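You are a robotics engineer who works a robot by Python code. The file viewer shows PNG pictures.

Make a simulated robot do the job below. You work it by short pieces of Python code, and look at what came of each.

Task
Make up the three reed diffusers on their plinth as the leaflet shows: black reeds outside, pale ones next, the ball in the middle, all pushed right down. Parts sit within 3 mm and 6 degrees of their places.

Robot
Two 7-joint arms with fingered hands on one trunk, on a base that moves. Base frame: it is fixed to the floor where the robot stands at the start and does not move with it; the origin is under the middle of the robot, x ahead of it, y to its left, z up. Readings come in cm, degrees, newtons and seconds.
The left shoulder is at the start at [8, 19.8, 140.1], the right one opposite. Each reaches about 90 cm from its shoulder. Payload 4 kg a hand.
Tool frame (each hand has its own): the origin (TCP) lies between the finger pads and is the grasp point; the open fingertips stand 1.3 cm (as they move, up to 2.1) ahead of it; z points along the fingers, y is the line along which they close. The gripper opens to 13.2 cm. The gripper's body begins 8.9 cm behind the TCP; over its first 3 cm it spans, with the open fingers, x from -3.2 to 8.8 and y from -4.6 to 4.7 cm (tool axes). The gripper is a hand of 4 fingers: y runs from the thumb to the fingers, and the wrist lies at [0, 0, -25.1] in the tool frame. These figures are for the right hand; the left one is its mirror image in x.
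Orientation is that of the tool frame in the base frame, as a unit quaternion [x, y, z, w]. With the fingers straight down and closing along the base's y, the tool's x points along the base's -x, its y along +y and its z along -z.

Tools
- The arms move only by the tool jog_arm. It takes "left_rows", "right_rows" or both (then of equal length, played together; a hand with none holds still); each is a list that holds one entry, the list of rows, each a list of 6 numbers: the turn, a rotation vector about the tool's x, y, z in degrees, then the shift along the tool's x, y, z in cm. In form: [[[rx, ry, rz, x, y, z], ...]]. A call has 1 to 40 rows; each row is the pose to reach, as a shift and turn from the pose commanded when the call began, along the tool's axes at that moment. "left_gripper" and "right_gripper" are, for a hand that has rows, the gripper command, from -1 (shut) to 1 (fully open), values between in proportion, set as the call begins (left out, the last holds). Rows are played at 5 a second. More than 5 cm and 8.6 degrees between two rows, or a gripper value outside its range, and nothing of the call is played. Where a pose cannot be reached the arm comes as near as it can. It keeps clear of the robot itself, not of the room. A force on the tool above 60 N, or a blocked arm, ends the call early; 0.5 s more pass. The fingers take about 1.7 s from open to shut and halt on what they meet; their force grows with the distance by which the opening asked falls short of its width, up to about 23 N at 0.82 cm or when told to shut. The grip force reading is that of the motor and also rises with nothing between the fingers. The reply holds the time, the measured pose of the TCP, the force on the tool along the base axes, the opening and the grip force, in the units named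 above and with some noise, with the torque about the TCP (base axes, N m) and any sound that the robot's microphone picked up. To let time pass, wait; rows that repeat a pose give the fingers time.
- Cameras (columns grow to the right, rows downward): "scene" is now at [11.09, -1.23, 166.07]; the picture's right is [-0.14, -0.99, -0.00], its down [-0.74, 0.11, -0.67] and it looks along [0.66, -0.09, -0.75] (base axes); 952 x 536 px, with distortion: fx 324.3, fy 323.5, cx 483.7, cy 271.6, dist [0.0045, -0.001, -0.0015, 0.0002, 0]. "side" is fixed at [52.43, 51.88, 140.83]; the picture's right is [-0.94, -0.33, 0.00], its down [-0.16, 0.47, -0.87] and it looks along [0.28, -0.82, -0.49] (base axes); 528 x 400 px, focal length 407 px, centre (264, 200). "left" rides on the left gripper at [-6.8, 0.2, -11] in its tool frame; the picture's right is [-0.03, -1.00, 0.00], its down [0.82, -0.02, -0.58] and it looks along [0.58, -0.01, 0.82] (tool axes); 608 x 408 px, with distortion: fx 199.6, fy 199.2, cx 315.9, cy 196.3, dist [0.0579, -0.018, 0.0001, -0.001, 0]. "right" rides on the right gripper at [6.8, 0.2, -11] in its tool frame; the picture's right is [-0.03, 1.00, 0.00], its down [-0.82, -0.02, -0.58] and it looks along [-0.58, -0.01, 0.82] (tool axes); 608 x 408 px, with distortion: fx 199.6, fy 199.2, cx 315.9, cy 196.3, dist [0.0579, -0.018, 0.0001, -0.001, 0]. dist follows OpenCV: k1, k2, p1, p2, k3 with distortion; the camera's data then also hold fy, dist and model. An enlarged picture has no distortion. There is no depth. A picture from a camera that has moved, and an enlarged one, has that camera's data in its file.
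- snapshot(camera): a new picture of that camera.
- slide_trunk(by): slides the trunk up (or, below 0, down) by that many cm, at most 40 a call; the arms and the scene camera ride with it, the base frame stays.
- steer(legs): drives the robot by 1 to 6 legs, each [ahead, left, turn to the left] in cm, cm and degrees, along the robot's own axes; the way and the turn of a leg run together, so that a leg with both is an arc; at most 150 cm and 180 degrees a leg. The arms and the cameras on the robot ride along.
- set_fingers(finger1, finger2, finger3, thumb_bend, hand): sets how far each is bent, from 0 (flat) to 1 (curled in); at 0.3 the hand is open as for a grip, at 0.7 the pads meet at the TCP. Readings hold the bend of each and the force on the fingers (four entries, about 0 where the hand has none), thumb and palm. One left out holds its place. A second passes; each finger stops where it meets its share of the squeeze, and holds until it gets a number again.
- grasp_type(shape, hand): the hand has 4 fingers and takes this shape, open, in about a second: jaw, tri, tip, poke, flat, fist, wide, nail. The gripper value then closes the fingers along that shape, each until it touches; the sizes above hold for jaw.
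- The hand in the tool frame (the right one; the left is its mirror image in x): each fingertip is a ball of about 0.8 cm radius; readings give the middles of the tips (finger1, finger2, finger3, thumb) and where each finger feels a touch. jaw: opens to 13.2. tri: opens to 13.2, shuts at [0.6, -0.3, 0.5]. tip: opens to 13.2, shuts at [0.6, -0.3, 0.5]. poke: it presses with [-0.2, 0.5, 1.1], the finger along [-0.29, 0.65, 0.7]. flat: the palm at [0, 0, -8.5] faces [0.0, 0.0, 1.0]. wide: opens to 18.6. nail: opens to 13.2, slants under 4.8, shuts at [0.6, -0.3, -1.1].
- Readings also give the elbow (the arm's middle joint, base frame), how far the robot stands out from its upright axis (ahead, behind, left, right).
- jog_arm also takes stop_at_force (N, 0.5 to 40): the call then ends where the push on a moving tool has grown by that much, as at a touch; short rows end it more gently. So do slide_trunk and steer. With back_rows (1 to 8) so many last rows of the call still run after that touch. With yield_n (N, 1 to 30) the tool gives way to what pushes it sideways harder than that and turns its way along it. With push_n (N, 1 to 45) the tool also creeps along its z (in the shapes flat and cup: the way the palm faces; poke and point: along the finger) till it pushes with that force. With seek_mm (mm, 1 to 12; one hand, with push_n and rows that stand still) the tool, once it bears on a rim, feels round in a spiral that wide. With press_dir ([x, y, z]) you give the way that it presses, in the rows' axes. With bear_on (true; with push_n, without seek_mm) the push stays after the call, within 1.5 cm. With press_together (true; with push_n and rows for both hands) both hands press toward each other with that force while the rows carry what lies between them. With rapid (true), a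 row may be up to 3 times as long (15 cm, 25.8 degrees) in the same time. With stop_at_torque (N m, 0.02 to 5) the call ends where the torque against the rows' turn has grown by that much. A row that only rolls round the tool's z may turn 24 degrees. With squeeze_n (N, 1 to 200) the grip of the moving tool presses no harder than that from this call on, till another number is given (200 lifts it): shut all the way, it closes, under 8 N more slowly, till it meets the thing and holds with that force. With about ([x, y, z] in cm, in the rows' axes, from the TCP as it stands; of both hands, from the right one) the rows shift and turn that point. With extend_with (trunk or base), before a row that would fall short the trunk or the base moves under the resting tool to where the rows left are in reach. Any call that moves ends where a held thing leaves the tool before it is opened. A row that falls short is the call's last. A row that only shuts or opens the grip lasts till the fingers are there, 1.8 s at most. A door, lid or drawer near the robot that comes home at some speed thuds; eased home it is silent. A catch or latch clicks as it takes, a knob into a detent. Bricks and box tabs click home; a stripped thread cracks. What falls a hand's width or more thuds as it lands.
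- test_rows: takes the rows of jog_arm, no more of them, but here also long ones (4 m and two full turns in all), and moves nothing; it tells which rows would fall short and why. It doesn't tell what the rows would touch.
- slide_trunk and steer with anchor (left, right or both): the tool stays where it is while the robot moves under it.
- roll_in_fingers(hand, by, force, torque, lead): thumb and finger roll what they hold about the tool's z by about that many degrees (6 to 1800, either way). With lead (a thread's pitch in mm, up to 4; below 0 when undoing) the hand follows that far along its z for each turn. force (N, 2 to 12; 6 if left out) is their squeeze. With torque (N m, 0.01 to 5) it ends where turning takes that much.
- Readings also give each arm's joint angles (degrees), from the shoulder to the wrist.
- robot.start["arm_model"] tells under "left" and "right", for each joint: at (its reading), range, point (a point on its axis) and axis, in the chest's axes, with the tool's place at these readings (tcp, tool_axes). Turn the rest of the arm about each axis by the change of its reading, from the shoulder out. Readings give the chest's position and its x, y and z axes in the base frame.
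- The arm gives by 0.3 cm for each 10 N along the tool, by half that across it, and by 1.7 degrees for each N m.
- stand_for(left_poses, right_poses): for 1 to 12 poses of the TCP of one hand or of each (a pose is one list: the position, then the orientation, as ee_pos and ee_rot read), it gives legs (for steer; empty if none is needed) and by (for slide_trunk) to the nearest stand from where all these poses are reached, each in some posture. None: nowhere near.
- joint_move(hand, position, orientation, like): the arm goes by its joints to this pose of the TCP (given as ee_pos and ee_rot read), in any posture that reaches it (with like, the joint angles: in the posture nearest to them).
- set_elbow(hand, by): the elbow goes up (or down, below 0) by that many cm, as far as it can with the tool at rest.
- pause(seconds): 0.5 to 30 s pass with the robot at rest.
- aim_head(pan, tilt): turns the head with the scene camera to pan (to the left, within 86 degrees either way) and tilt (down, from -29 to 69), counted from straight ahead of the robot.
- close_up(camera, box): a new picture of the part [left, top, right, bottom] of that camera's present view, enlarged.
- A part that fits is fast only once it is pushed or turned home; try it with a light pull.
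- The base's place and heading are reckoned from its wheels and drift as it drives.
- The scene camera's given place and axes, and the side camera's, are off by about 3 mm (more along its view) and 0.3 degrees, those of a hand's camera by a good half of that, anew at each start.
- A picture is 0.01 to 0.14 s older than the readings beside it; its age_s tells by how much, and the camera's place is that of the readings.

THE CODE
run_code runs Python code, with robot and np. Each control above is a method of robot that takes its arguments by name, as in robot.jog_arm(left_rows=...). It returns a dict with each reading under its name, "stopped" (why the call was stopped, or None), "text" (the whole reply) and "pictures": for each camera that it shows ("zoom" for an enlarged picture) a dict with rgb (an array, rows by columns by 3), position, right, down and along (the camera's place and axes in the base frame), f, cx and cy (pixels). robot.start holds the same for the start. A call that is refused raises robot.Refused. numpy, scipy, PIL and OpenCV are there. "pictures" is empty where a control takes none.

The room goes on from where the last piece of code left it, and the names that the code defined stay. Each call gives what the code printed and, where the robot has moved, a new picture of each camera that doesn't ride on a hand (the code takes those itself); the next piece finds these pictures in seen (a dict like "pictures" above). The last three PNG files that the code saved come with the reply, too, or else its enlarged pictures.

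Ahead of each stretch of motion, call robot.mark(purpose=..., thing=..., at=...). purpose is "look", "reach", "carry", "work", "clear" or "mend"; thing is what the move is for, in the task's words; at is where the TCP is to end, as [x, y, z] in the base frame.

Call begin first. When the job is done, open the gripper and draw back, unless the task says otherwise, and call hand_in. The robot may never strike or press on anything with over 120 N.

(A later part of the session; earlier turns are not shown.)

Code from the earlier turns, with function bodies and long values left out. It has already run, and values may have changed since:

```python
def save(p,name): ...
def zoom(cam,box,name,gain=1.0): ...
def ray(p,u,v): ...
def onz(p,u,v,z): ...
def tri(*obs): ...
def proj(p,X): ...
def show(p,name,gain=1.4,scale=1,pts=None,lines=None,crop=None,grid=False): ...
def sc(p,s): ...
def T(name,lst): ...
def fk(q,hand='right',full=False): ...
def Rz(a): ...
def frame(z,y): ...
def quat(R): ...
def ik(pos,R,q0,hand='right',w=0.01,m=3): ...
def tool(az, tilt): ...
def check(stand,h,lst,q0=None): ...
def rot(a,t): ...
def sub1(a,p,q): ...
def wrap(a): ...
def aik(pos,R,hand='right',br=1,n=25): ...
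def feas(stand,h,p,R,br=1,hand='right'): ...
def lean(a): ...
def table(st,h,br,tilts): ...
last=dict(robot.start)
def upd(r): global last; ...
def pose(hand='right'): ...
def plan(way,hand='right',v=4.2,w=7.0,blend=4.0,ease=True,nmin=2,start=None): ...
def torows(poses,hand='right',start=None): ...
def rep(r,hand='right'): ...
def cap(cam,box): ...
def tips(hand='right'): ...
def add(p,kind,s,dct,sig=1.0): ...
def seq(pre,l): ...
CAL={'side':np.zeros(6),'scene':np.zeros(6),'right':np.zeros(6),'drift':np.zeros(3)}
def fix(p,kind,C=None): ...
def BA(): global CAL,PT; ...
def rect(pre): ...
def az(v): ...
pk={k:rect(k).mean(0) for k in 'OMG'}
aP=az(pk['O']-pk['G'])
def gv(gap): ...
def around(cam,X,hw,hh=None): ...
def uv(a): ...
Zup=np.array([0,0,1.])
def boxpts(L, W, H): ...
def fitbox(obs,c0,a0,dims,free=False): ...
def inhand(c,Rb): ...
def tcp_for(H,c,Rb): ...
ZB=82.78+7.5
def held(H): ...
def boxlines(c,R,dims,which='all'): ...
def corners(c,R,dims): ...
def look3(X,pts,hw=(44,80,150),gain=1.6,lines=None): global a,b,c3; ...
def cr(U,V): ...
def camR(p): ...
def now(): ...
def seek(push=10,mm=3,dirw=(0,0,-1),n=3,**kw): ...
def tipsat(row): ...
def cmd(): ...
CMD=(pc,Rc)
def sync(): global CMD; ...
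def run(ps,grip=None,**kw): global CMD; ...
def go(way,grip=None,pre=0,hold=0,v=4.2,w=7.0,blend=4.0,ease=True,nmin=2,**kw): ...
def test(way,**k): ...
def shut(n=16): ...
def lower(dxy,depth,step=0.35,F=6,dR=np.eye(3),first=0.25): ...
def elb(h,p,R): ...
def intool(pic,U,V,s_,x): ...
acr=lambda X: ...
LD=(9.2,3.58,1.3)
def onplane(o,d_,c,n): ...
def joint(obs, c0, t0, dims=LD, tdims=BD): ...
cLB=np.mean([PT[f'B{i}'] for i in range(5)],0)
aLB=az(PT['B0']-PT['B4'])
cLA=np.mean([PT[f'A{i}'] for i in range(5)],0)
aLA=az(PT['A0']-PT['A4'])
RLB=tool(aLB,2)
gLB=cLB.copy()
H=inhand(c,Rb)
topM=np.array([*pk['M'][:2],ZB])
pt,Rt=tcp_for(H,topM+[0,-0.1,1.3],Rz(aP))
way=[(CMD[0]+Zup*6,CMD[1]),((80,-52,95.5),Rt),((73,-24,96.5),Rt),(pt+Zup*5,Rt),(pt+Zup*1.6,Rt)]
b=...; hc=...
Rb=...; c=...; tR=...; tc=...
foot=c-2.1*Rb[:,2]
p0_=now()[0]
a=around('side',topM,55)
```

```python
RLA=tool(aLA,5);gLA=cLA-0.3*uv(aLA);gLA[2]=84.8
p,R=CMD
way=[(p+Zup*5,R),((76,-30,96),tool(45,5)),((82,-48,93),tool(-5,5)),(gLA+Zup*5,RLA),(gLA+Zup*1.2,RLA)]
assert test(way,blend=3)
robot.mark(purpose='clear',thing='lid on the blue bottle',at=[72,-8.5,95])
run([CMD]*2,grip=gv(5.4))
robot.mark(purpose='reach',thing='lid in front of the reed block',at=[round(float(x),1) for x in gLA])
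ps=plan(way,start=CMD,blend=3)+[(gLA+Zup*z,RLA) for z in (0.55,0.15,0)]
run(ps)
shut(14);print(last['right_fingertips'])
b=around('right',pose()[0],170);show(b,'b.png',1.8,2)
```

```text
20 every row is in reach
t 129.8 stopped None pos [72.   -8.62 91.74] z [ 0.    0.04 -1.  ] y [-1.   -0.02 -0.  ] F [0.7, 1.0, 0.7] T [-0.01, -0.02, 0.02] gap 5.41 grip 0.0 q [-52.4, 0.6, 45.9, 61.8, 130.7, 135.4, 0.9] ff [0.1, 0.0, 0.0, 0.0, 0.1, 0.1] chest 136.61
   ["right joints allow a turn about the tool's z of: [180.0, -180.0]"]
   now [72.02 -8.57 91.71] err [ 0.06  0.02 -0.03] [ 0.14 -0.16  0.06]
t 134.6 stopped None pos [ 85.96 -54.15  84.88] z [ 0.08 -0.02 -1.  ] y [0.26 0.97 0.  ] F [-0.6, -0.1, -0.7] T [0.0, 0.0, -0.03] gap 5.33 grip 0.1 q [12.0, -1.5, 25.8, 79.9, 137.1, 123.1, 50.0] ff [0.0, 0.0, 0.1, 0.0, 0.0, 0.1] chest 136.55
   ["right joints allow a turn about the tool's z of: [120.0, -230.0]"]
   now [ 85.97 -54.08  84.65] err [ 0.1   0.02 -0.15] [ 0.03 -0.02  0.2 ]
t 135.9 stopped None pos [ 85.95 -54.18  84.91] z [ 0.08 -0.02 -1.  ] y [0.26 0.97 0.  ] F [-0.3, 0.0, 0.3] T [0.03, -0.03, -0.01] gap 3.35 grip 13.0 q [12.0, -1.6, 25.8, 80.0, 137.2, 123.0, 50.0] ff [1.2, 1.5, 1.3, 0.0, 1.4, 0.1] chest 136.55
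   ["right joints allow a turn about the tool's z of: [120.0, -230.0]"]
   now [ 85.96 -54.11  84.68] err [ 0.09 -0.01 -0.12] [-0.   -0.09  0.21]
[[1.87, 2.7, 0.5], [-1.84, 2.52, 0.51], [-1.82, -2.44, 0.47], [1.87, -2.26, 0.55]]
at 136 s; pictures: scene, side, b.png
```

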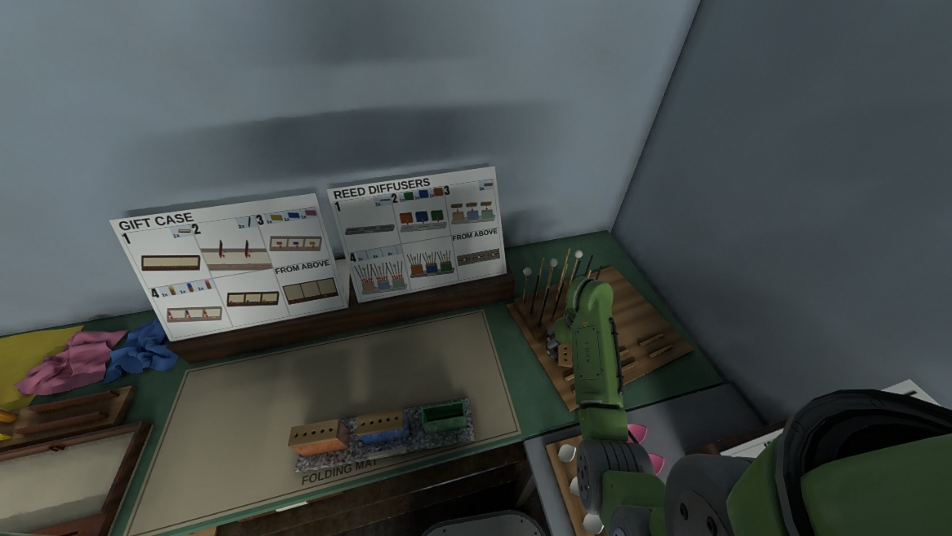

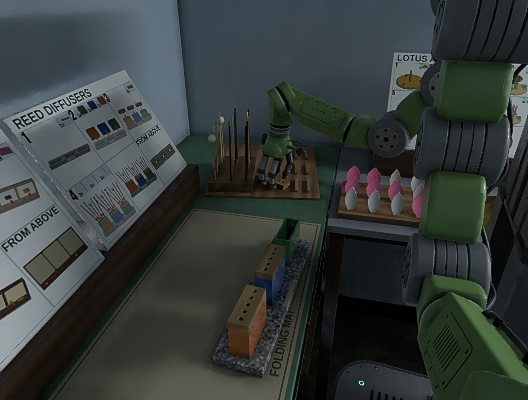

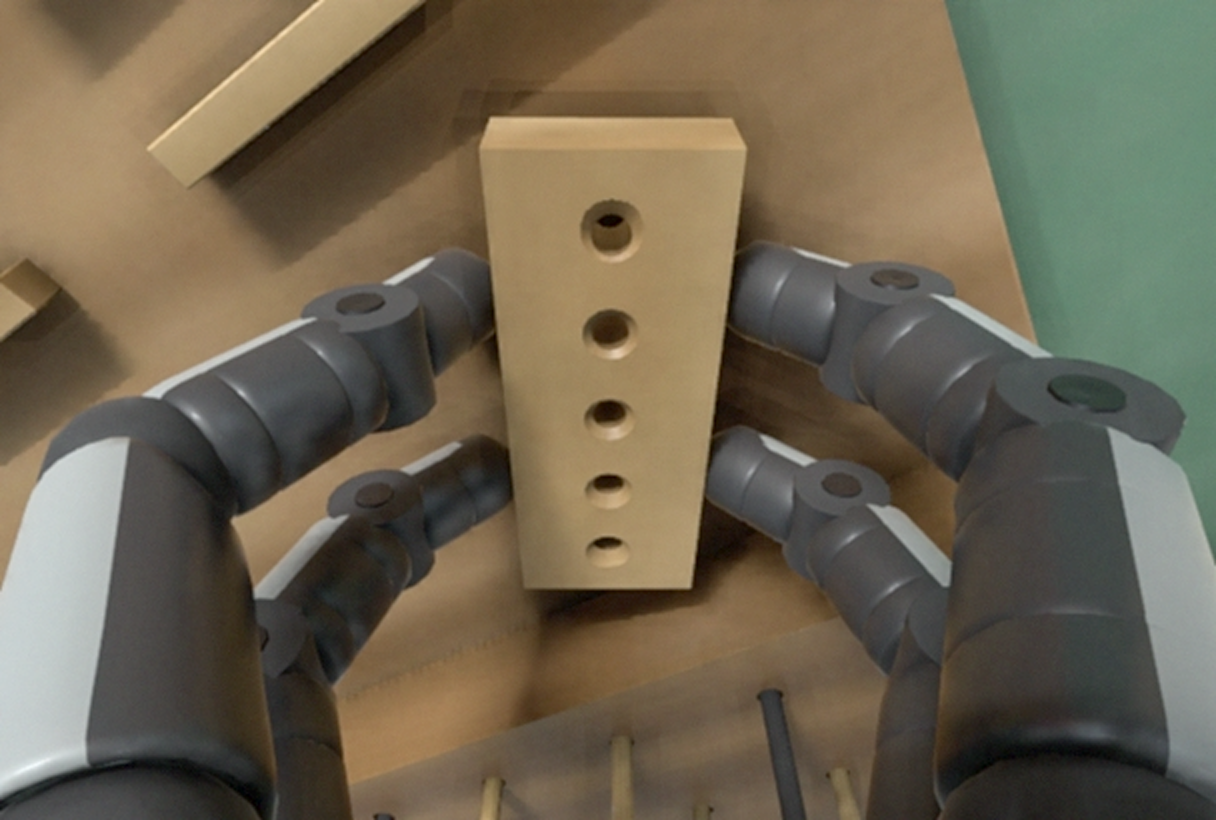

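```python
r=run([CMD]*2,grip=-1,squeeze_n=16);print(last['right_fingertips'])
b=around('right',pose()[0],170);show(b,'b.png',1.8,2)
```

```text
t 136.5 stopped None pos [ 85.94 -54.17  84.89] z [ 0.08 -0.02 -1.  ] y [0.26 0.97 0.  ] F [-0.4, -0.1, -0.5] T [-0.03, -0.01, -0.02] gap 3.1 grip 15.9 q [12.0, -1.6, 25.8, 79.9, 137.2, 123.0, 50.0] ff [14.3, 14.8, 13.0, 0.0, 15.9, 0.0] chest 136.55
   ["right joints allow a turn about the tool's z of: [120.0, -230.0]"]
   now [ 85.96 -54.1   84.66] err [ 0.09 -0.   -0.14] [ 0.01 -0.06  0.21]
[[1.85, 2.5, 0.52], [-1.72, 2.35, 0.49], [-1.72, -2.32, 0.37], [1.92, -2.11, 0.54]]
at 137 s; pictures: scene, side, b.png
```

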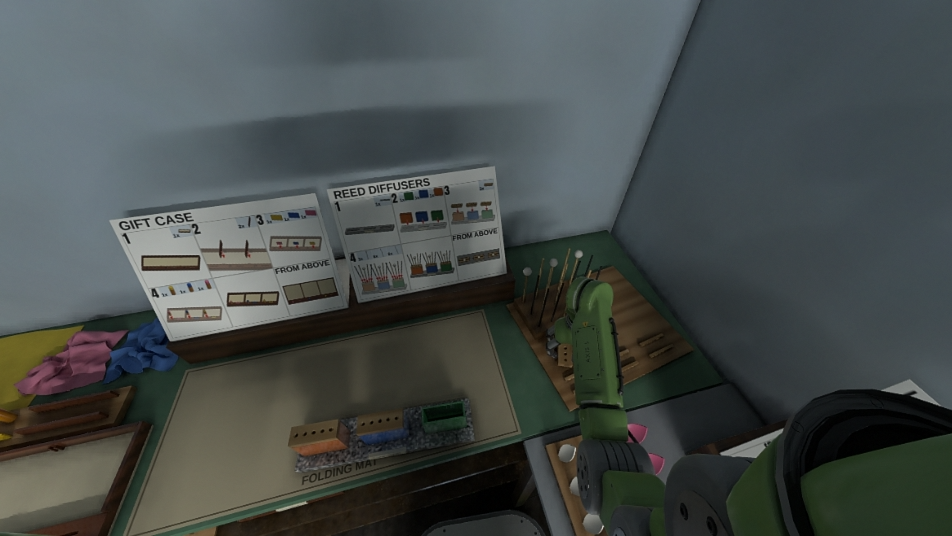

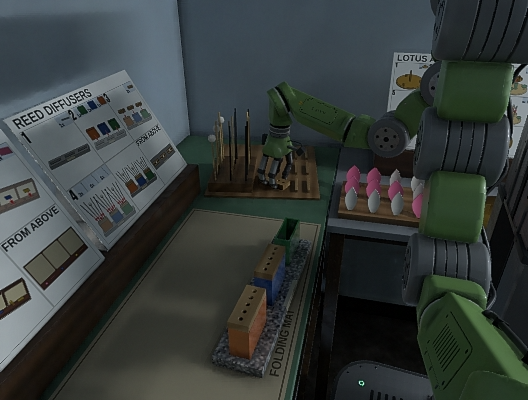

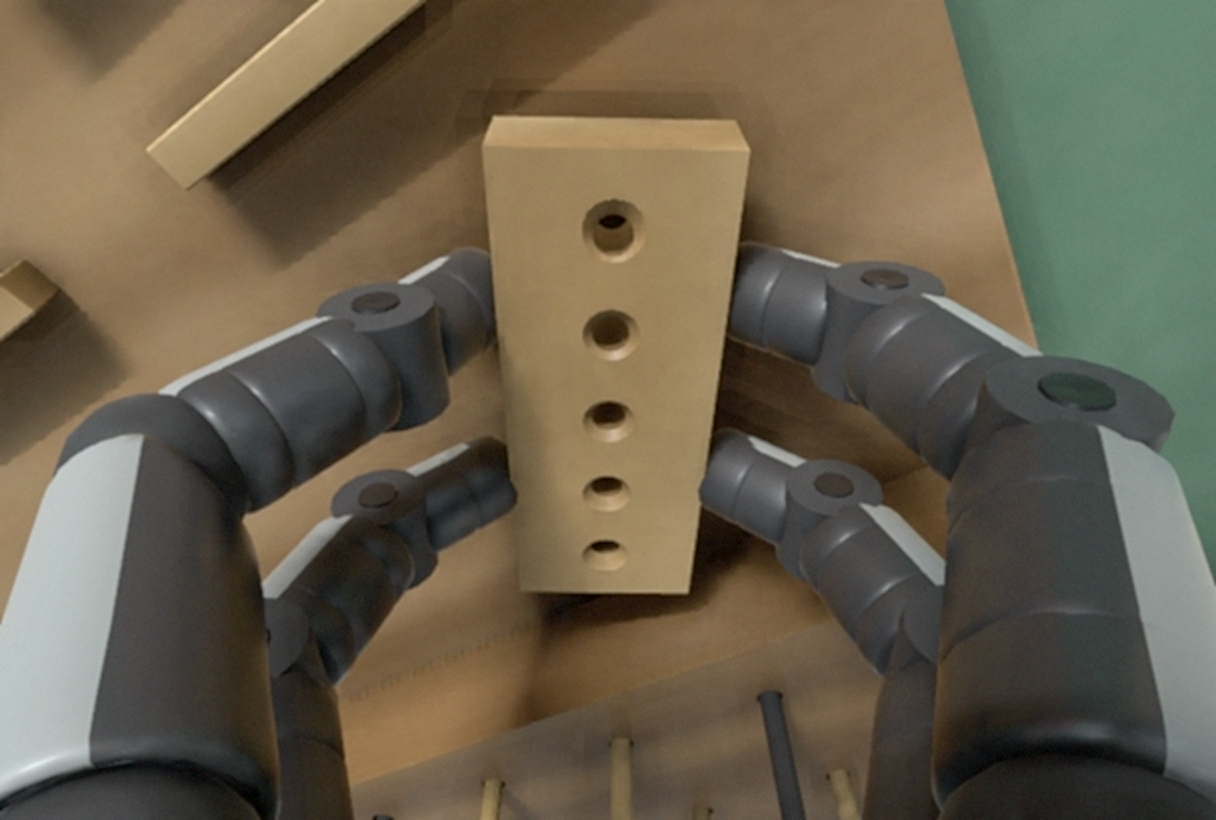

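```python
bLid3=b
c,Rb=fitbox([(b,2,{'nrt':(483,146),'nlt':(750,151),'flt':(689,594),'frt':(521,591),'nrb':(494,116),'nlb':(737,120)})],cLA,aLA,LD)
H=inhand(c,Rb);print(H[0])
topG=np.array([*pk['G'][:2],ZB])
pt,Rt=tcp_for(H,topG+[0,-0.17,1.3],Rz(aP));print(pt,Rt[:,2])
robot.mark(purpose='carry',thing='lid onto the green bottle',at=[round(float(x),1) for x in pt])
way=[(CMD[0]+[-1,0,6],CMD[1]),((78,-44,95),tool(25,5)),(pt+Zup*5.5,Rt),(pt+Zup*1.7,Rt)]
if test(way,blend=3):
    go(way,blend=3)
    hc,hR=held(H);print(hc,az(hR[:,0]),hR[:,2])
    a=around('side',topG,55);show(a,'a.png',1.6,2)
    b=around('right',topG+[0,-1,0],165);show(b,'b.png',1.6,2)
```

```text
fit [ 86.14 -54.12  84.95   0.59  -0.35  -2.12] rms 0.39
[-0.2   0.03 -0.27]
[ 72.36 -21.77  91.29] [ 0.    0.08 -1.  ]
20 every row is in reach
t 141.0 stopped None pos [ 72.38 -21.78  93.05] z [ 0.01  0.08 -1.  ] y [-1.   -0.06 -0.01] F [0.5, 0.0, -0.1] T [-0.01, 0.0, 0.03] gap 3.08 grip 15.7 q [-37.8, -23.7, 57.5, 79.6, 127.8, 142.6, -20.5] ff [14.3, 14.8, 13.0, 0.0, 16.0, 0.0] chest 136.58
   ["right joints allow a turn about the tool's z of: [210.0, -160.0]"]
   now [ 72.22 -21.76  92.96] err [-0.14  0.01 -0.03] [-0.06 -0.08  0.06]
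[ 72.17 -21.59  93.25] 91.25829153001209 [-0.  0.  1.]
at 141 s; pictures: scene, side, a.png, b.png
```

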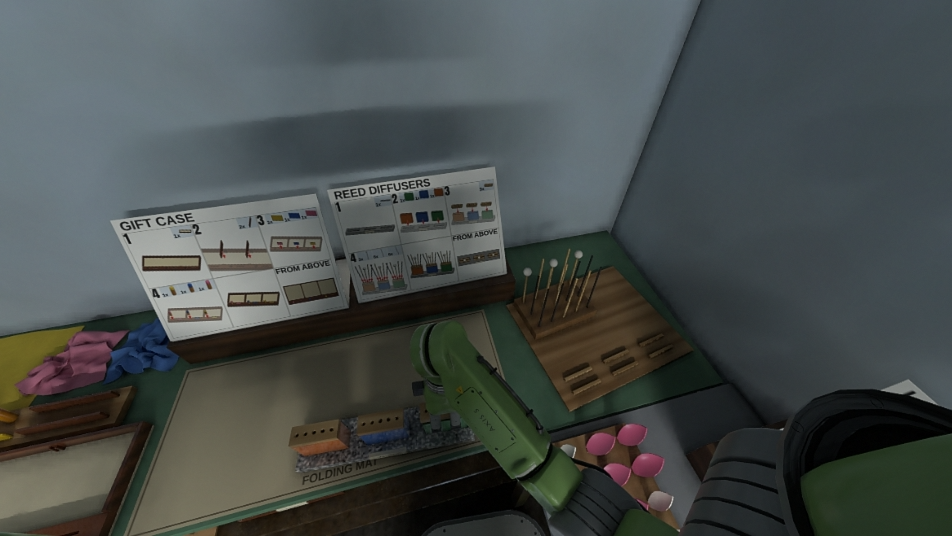

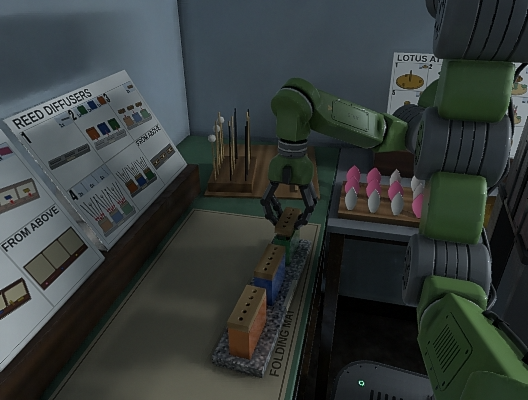

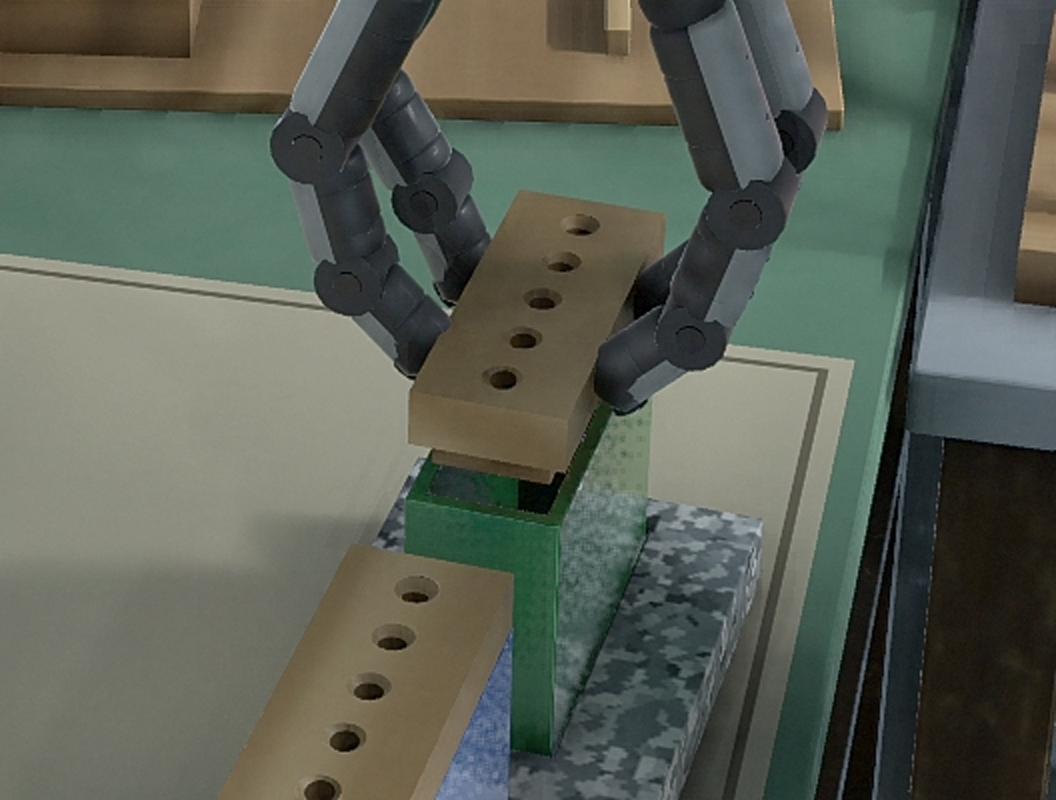

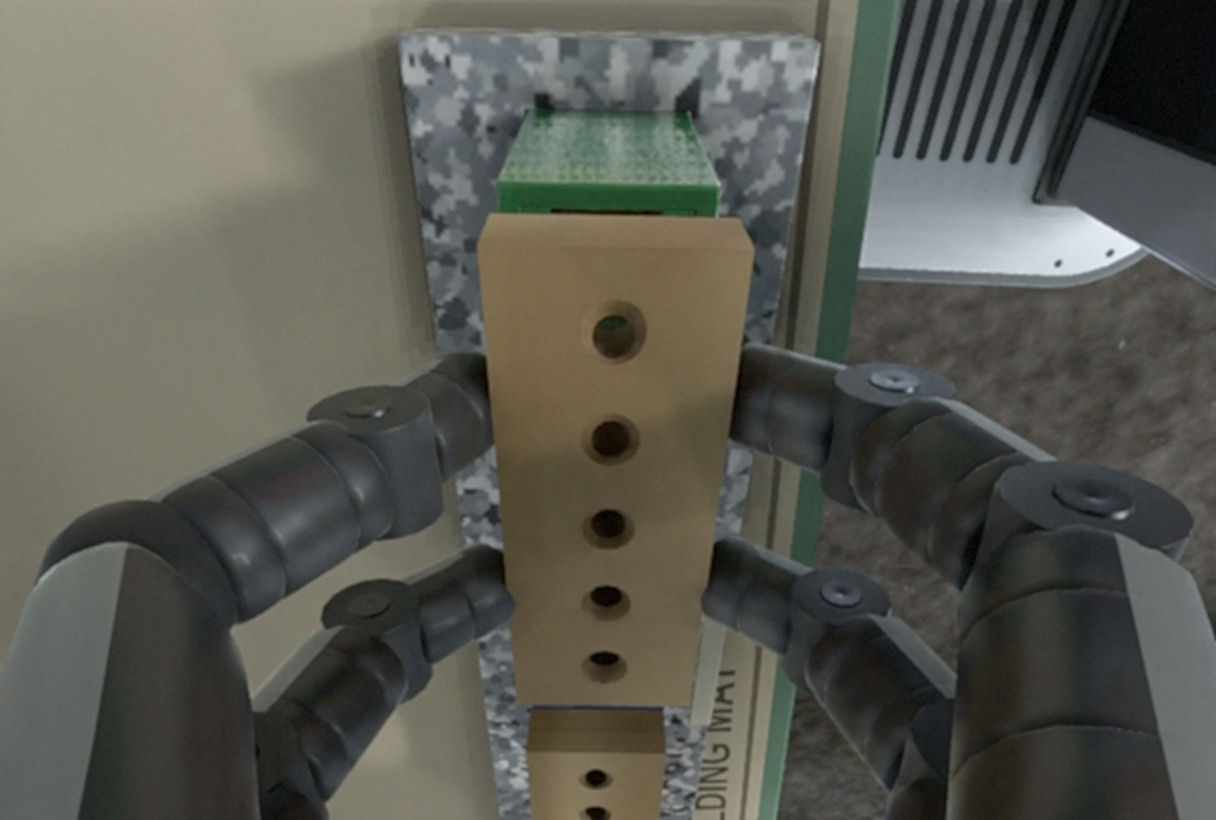

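```python
c,Rb,tc,tR=joint([(a,2,'side',{'nrt':(520,190),'nlt':(665,214),'flt':(570,420),'frt':(409,391),'frb':(409,443),'flb':(567,473)},{'frt':(406,497),'flt':(559,527)}),
 (b,2,'right',{'nrt':(478,245),'nlt':(754,250),'flt':(691,708),'frt':(517,705),'nrb':(489,214),'nlb':(740,218)},{'nrt':(499,182),'nlt':(720,184)})],hc,topG)
foot=c-2.1*Rb[:,2];print(tc-foot)
p0_=now()[0]
lower((tc-foot)[:2]*0.8,2.2,step=0.3)
print('sank',p0_[2]-pose()[0][2],'of',c[2]-(tc[2]+1.3))
a=around('side',topG,55);show(a,'a.png',1.6,2,pts=corners(tc+[0,0,1.3],tR,LD))
```

```text
part [ 72.22 -21.35  93.18] [-0.27  0.04  0.08] target [ 72.32 -21.42  90.28  -0.03] cam off [ 0.04  0.22 -0.06 -0.   -0.   -0.  ] rms 0.73
[ 0.09 -0.07 -0.79]
t 143.2 stopped stopped in row 9 (right hand): the force on the tool changed by as much as was asked; the commanded pose now lies on the row's line, as far along as the tool got pos [ 72.3  -21.78  91.51] z [ 0.    0.08 -1.  ] y [-1.   -0.06 -0.01] F [-0.5, 0.7, 1.3] T [0.03, 0.02, -0.01] gap 3.08 grip 15.7 q [-37.5, -22.7, 54.1, 80.3, 130.4, 139.3, -18.3] ff [15.1, 14.9, 13.2, 0.0, 16.5, 0.0] chest 136.58
   ["right joints allow a turn about the tool's z of: [210.0, -160.0]", "stopped in row 9 (right hand): the force on the tool changed by as much as was asked; the commanded pose now lies on the row's line, as far along as the tool got"]
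   now [ 72.35 -22.03  91.49] err [-0.05 -0.26  0.04] [ 0.   -0.09 -0.04]
sank 1.4716083204062045 of 1.5936042303006275
at 143 s; pictures: scene, side, a.png
```

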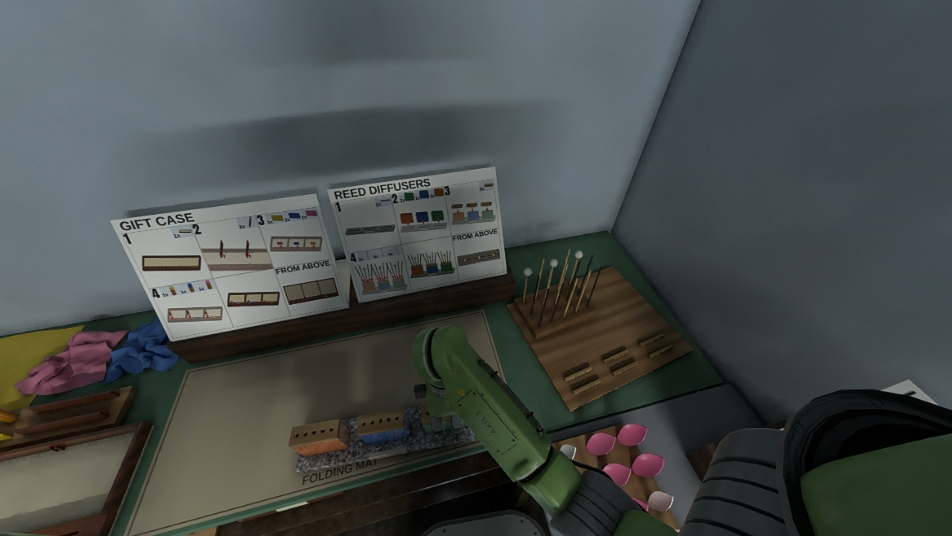

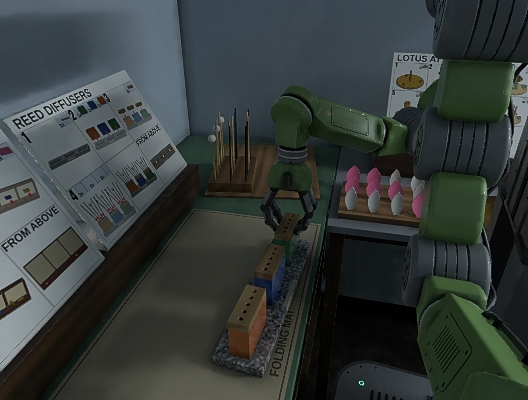

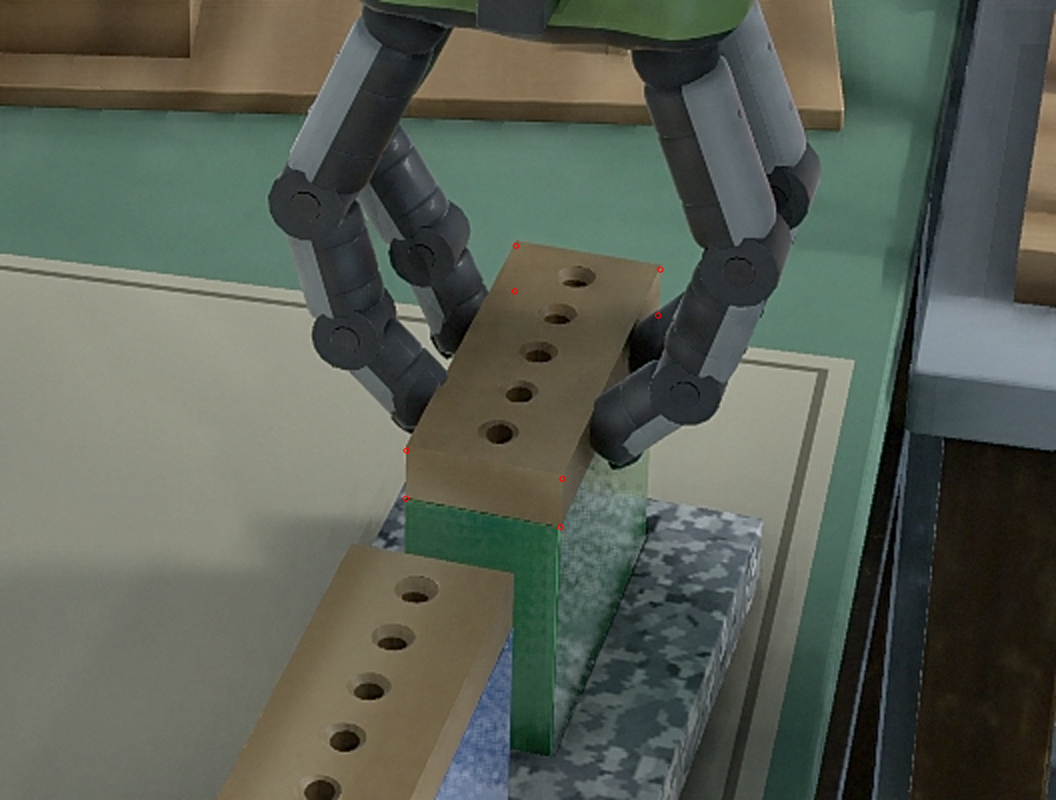

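```python
LF=cap('scene',[400,243,504,297])
Lz=fix(LF,'scene');show(Lz,'a.png',1.3,2)
b1=around('right',tc+[0,-2.4,1.3],45);show(b1,'b.png',2.2,2)
print(b1['f'])
```

```text
1351.7
at 143 s; pictures: a.png, b.png
```

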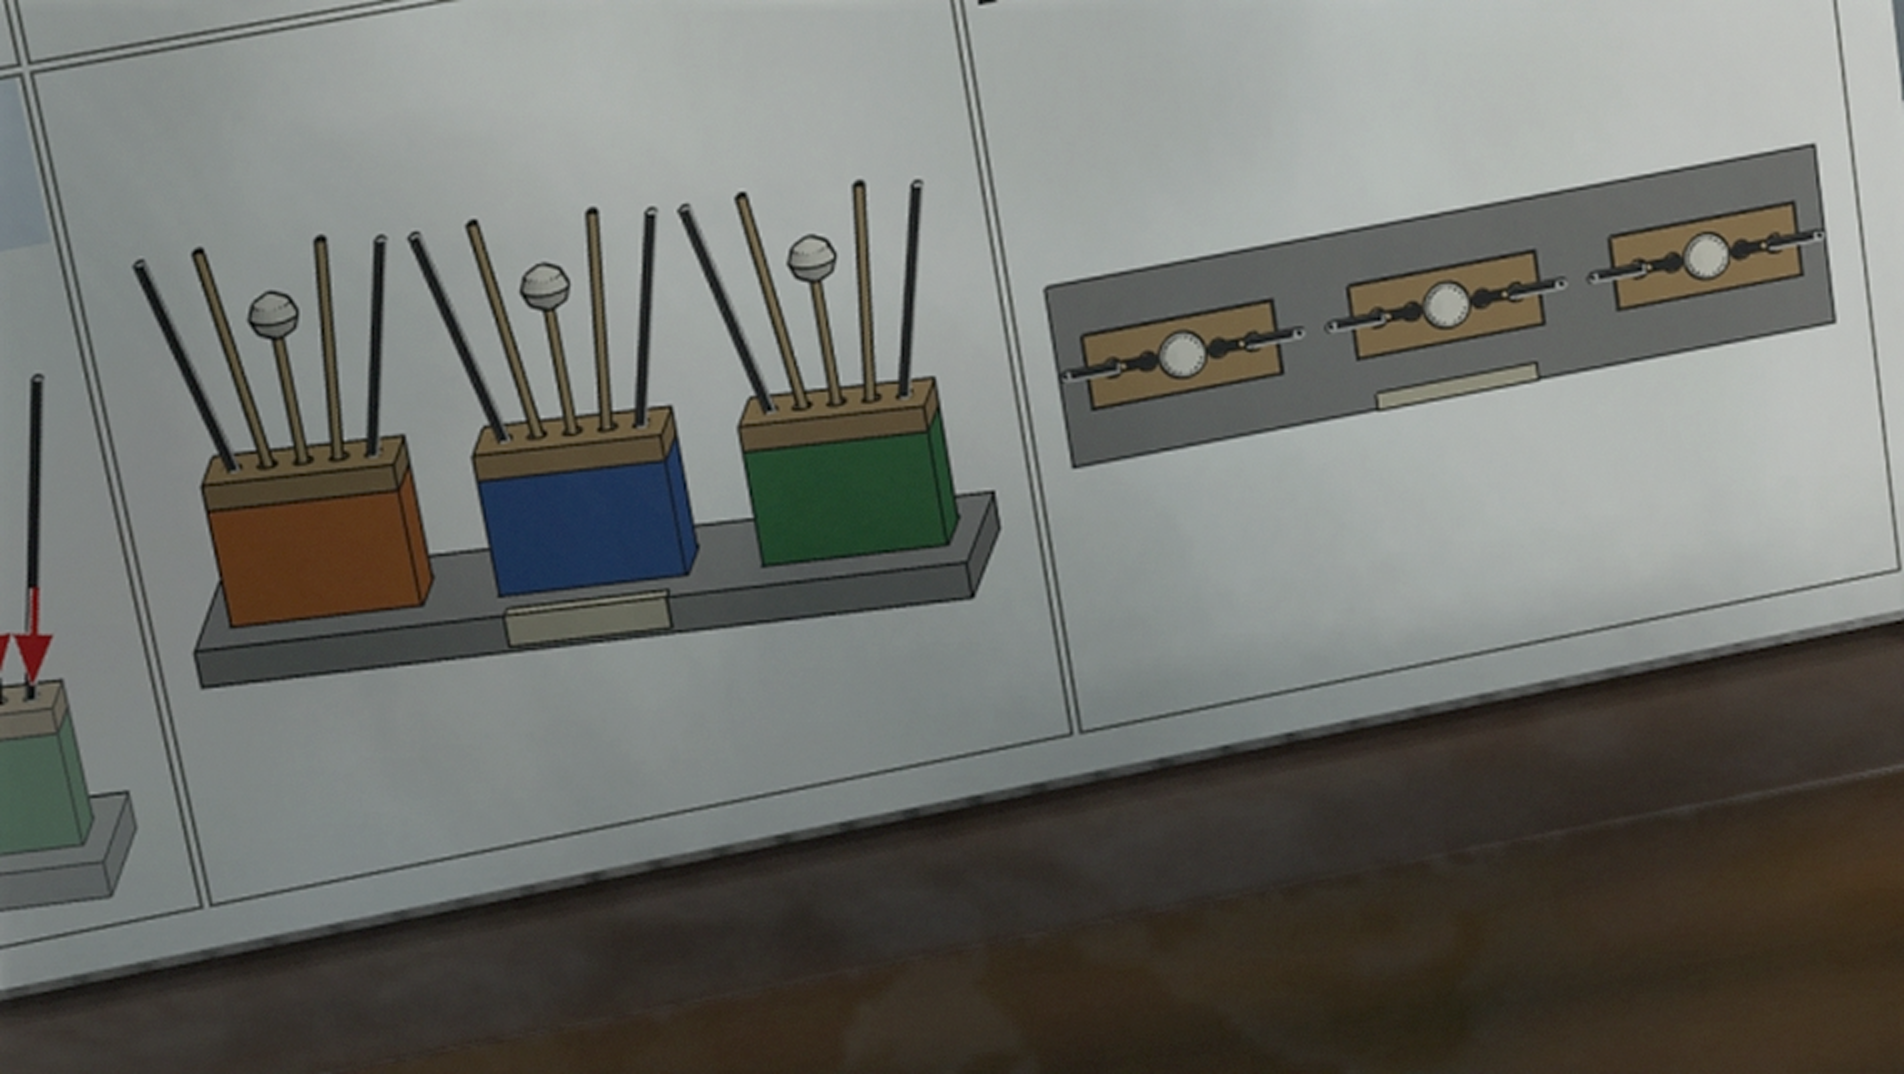

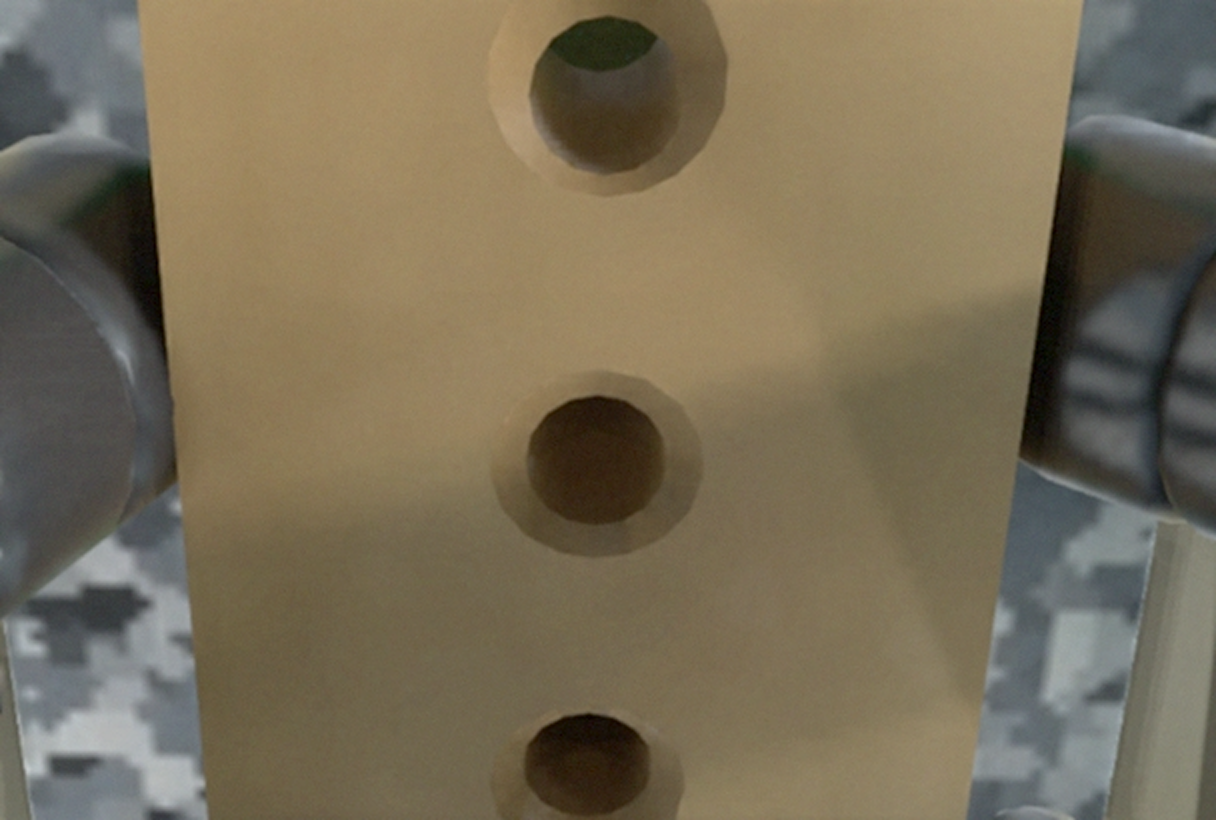

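```python
CAL['right']=CAL['right']+np.array([-0.06,0.15,0.04,0,0,0])
robot.mark(purpose='clear',thing='lid on the green bottle',at=[72.3,-21.8,97.7])
r=upd(robot.grasp_type(shape='tip',hand='right'));rep(r);print(r['right_fingertips'],r['right_bend'])
r=upd(robot.slide_trunk(by=6.2));rep(r);sync();print(CMD[0],r['trunk travel left (down, up)'])
robot.mark(purpose='reach',thing='first black reed',at=[92.8,-48.6,101.5])
way=[((76,-27,105),tool(80,10)),((87.5,-44.5,107),tool(55,15))]
if test(way):
    go(way,grip=gv(2.0));print(last['right_fingertips'],last['right_bend'])
    a=around('side',pose()[0]+[0,0,2],60);show(a,'a.png',1.8,2,pts=tips())
    b=fix(robot.snapshot(camera='right')['pictures']['right'],'right');show(b,'b.png',1.6,2,pts=tips())
    c3=around('scene',pose()[0]+[0,0,2],70);show(c3,'c.png',1.8,1,pts=tips())
```

```text
t 144.1 stopped None pos [ 72.32 -21.78  91.47] z [ 0.01  0.08 -1.  ] y [-1.   -0.06 -0.01] F [0.1, 0.6, -0.8] T [-0.04, 0.01, -0.01] gap 12.17 grip 0.1 q [-37.5, -22.7, 54.0, 80.4, 130.5, 139.1, -18.1] ff [0.0, 0.0, 0.0, 0.1, 0.0, 0.0] chest 136.58
[[1.83, 7.19, 0.56], [-1.81, 7.1, 0.59], [-1.78, -6.89, 0.61], [1.95, -7.2, 0.58]] [0.31, 0.32, 0.33, 0.33]
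t 145.6 stopped None pos [ 72.49 -21.79  97.61] z [ 0.01  0.08 -1.  ] y [-1.   -0.06 -0.01] F [-0.1, 0.0, 0.5] T [-0.03, -0.01, 0.01] gap 13.02 grip 0.1 q [-37.5, -22.7, 54.2, 80.1, 130.6, 138.9, -18.1] ff [0.0, 0.0, 0.1, 0.0, 0.0, 0.0] chest 142.84
[ 72.41 -21.81  97.65] [-83.8, 0.2]
10 every row is in reach
t 148.3 stopped None pos [ 87.56 -44.48 107.09] z [ 0.15  0.21 -0.97] y [-0.82  0.58 -0.  ] F [1.5, 0.8, 0.7] T [0.02, 0.0, -0.02] gap 2.02 grip 0.1 q [6.5, -12.9, 63.2, 70.5, 133.7, 148.5, -25.6] ff [0.0, 0.1, 0.1, 0.0, 0.1, 0.0] chest 143.09
   ["right joints allow a turn about the tool's z of: [210.0, -160.0]"]
   now [ 87.32 -44.39 107.  ] err [-0.18  0.11  0.  ] [-0.03 -0.01 -0.17]
[[1.86, 1.56, 0.46], [-1.77, 1.43, 0.37], [-1.8, -1.43, 0.42], [1.96, -1.84, 0.5]] [0.66, 0.66, 0.66, 0.63]
at 148 s; pictures: scene, side, a.png, b.png, c.png
```

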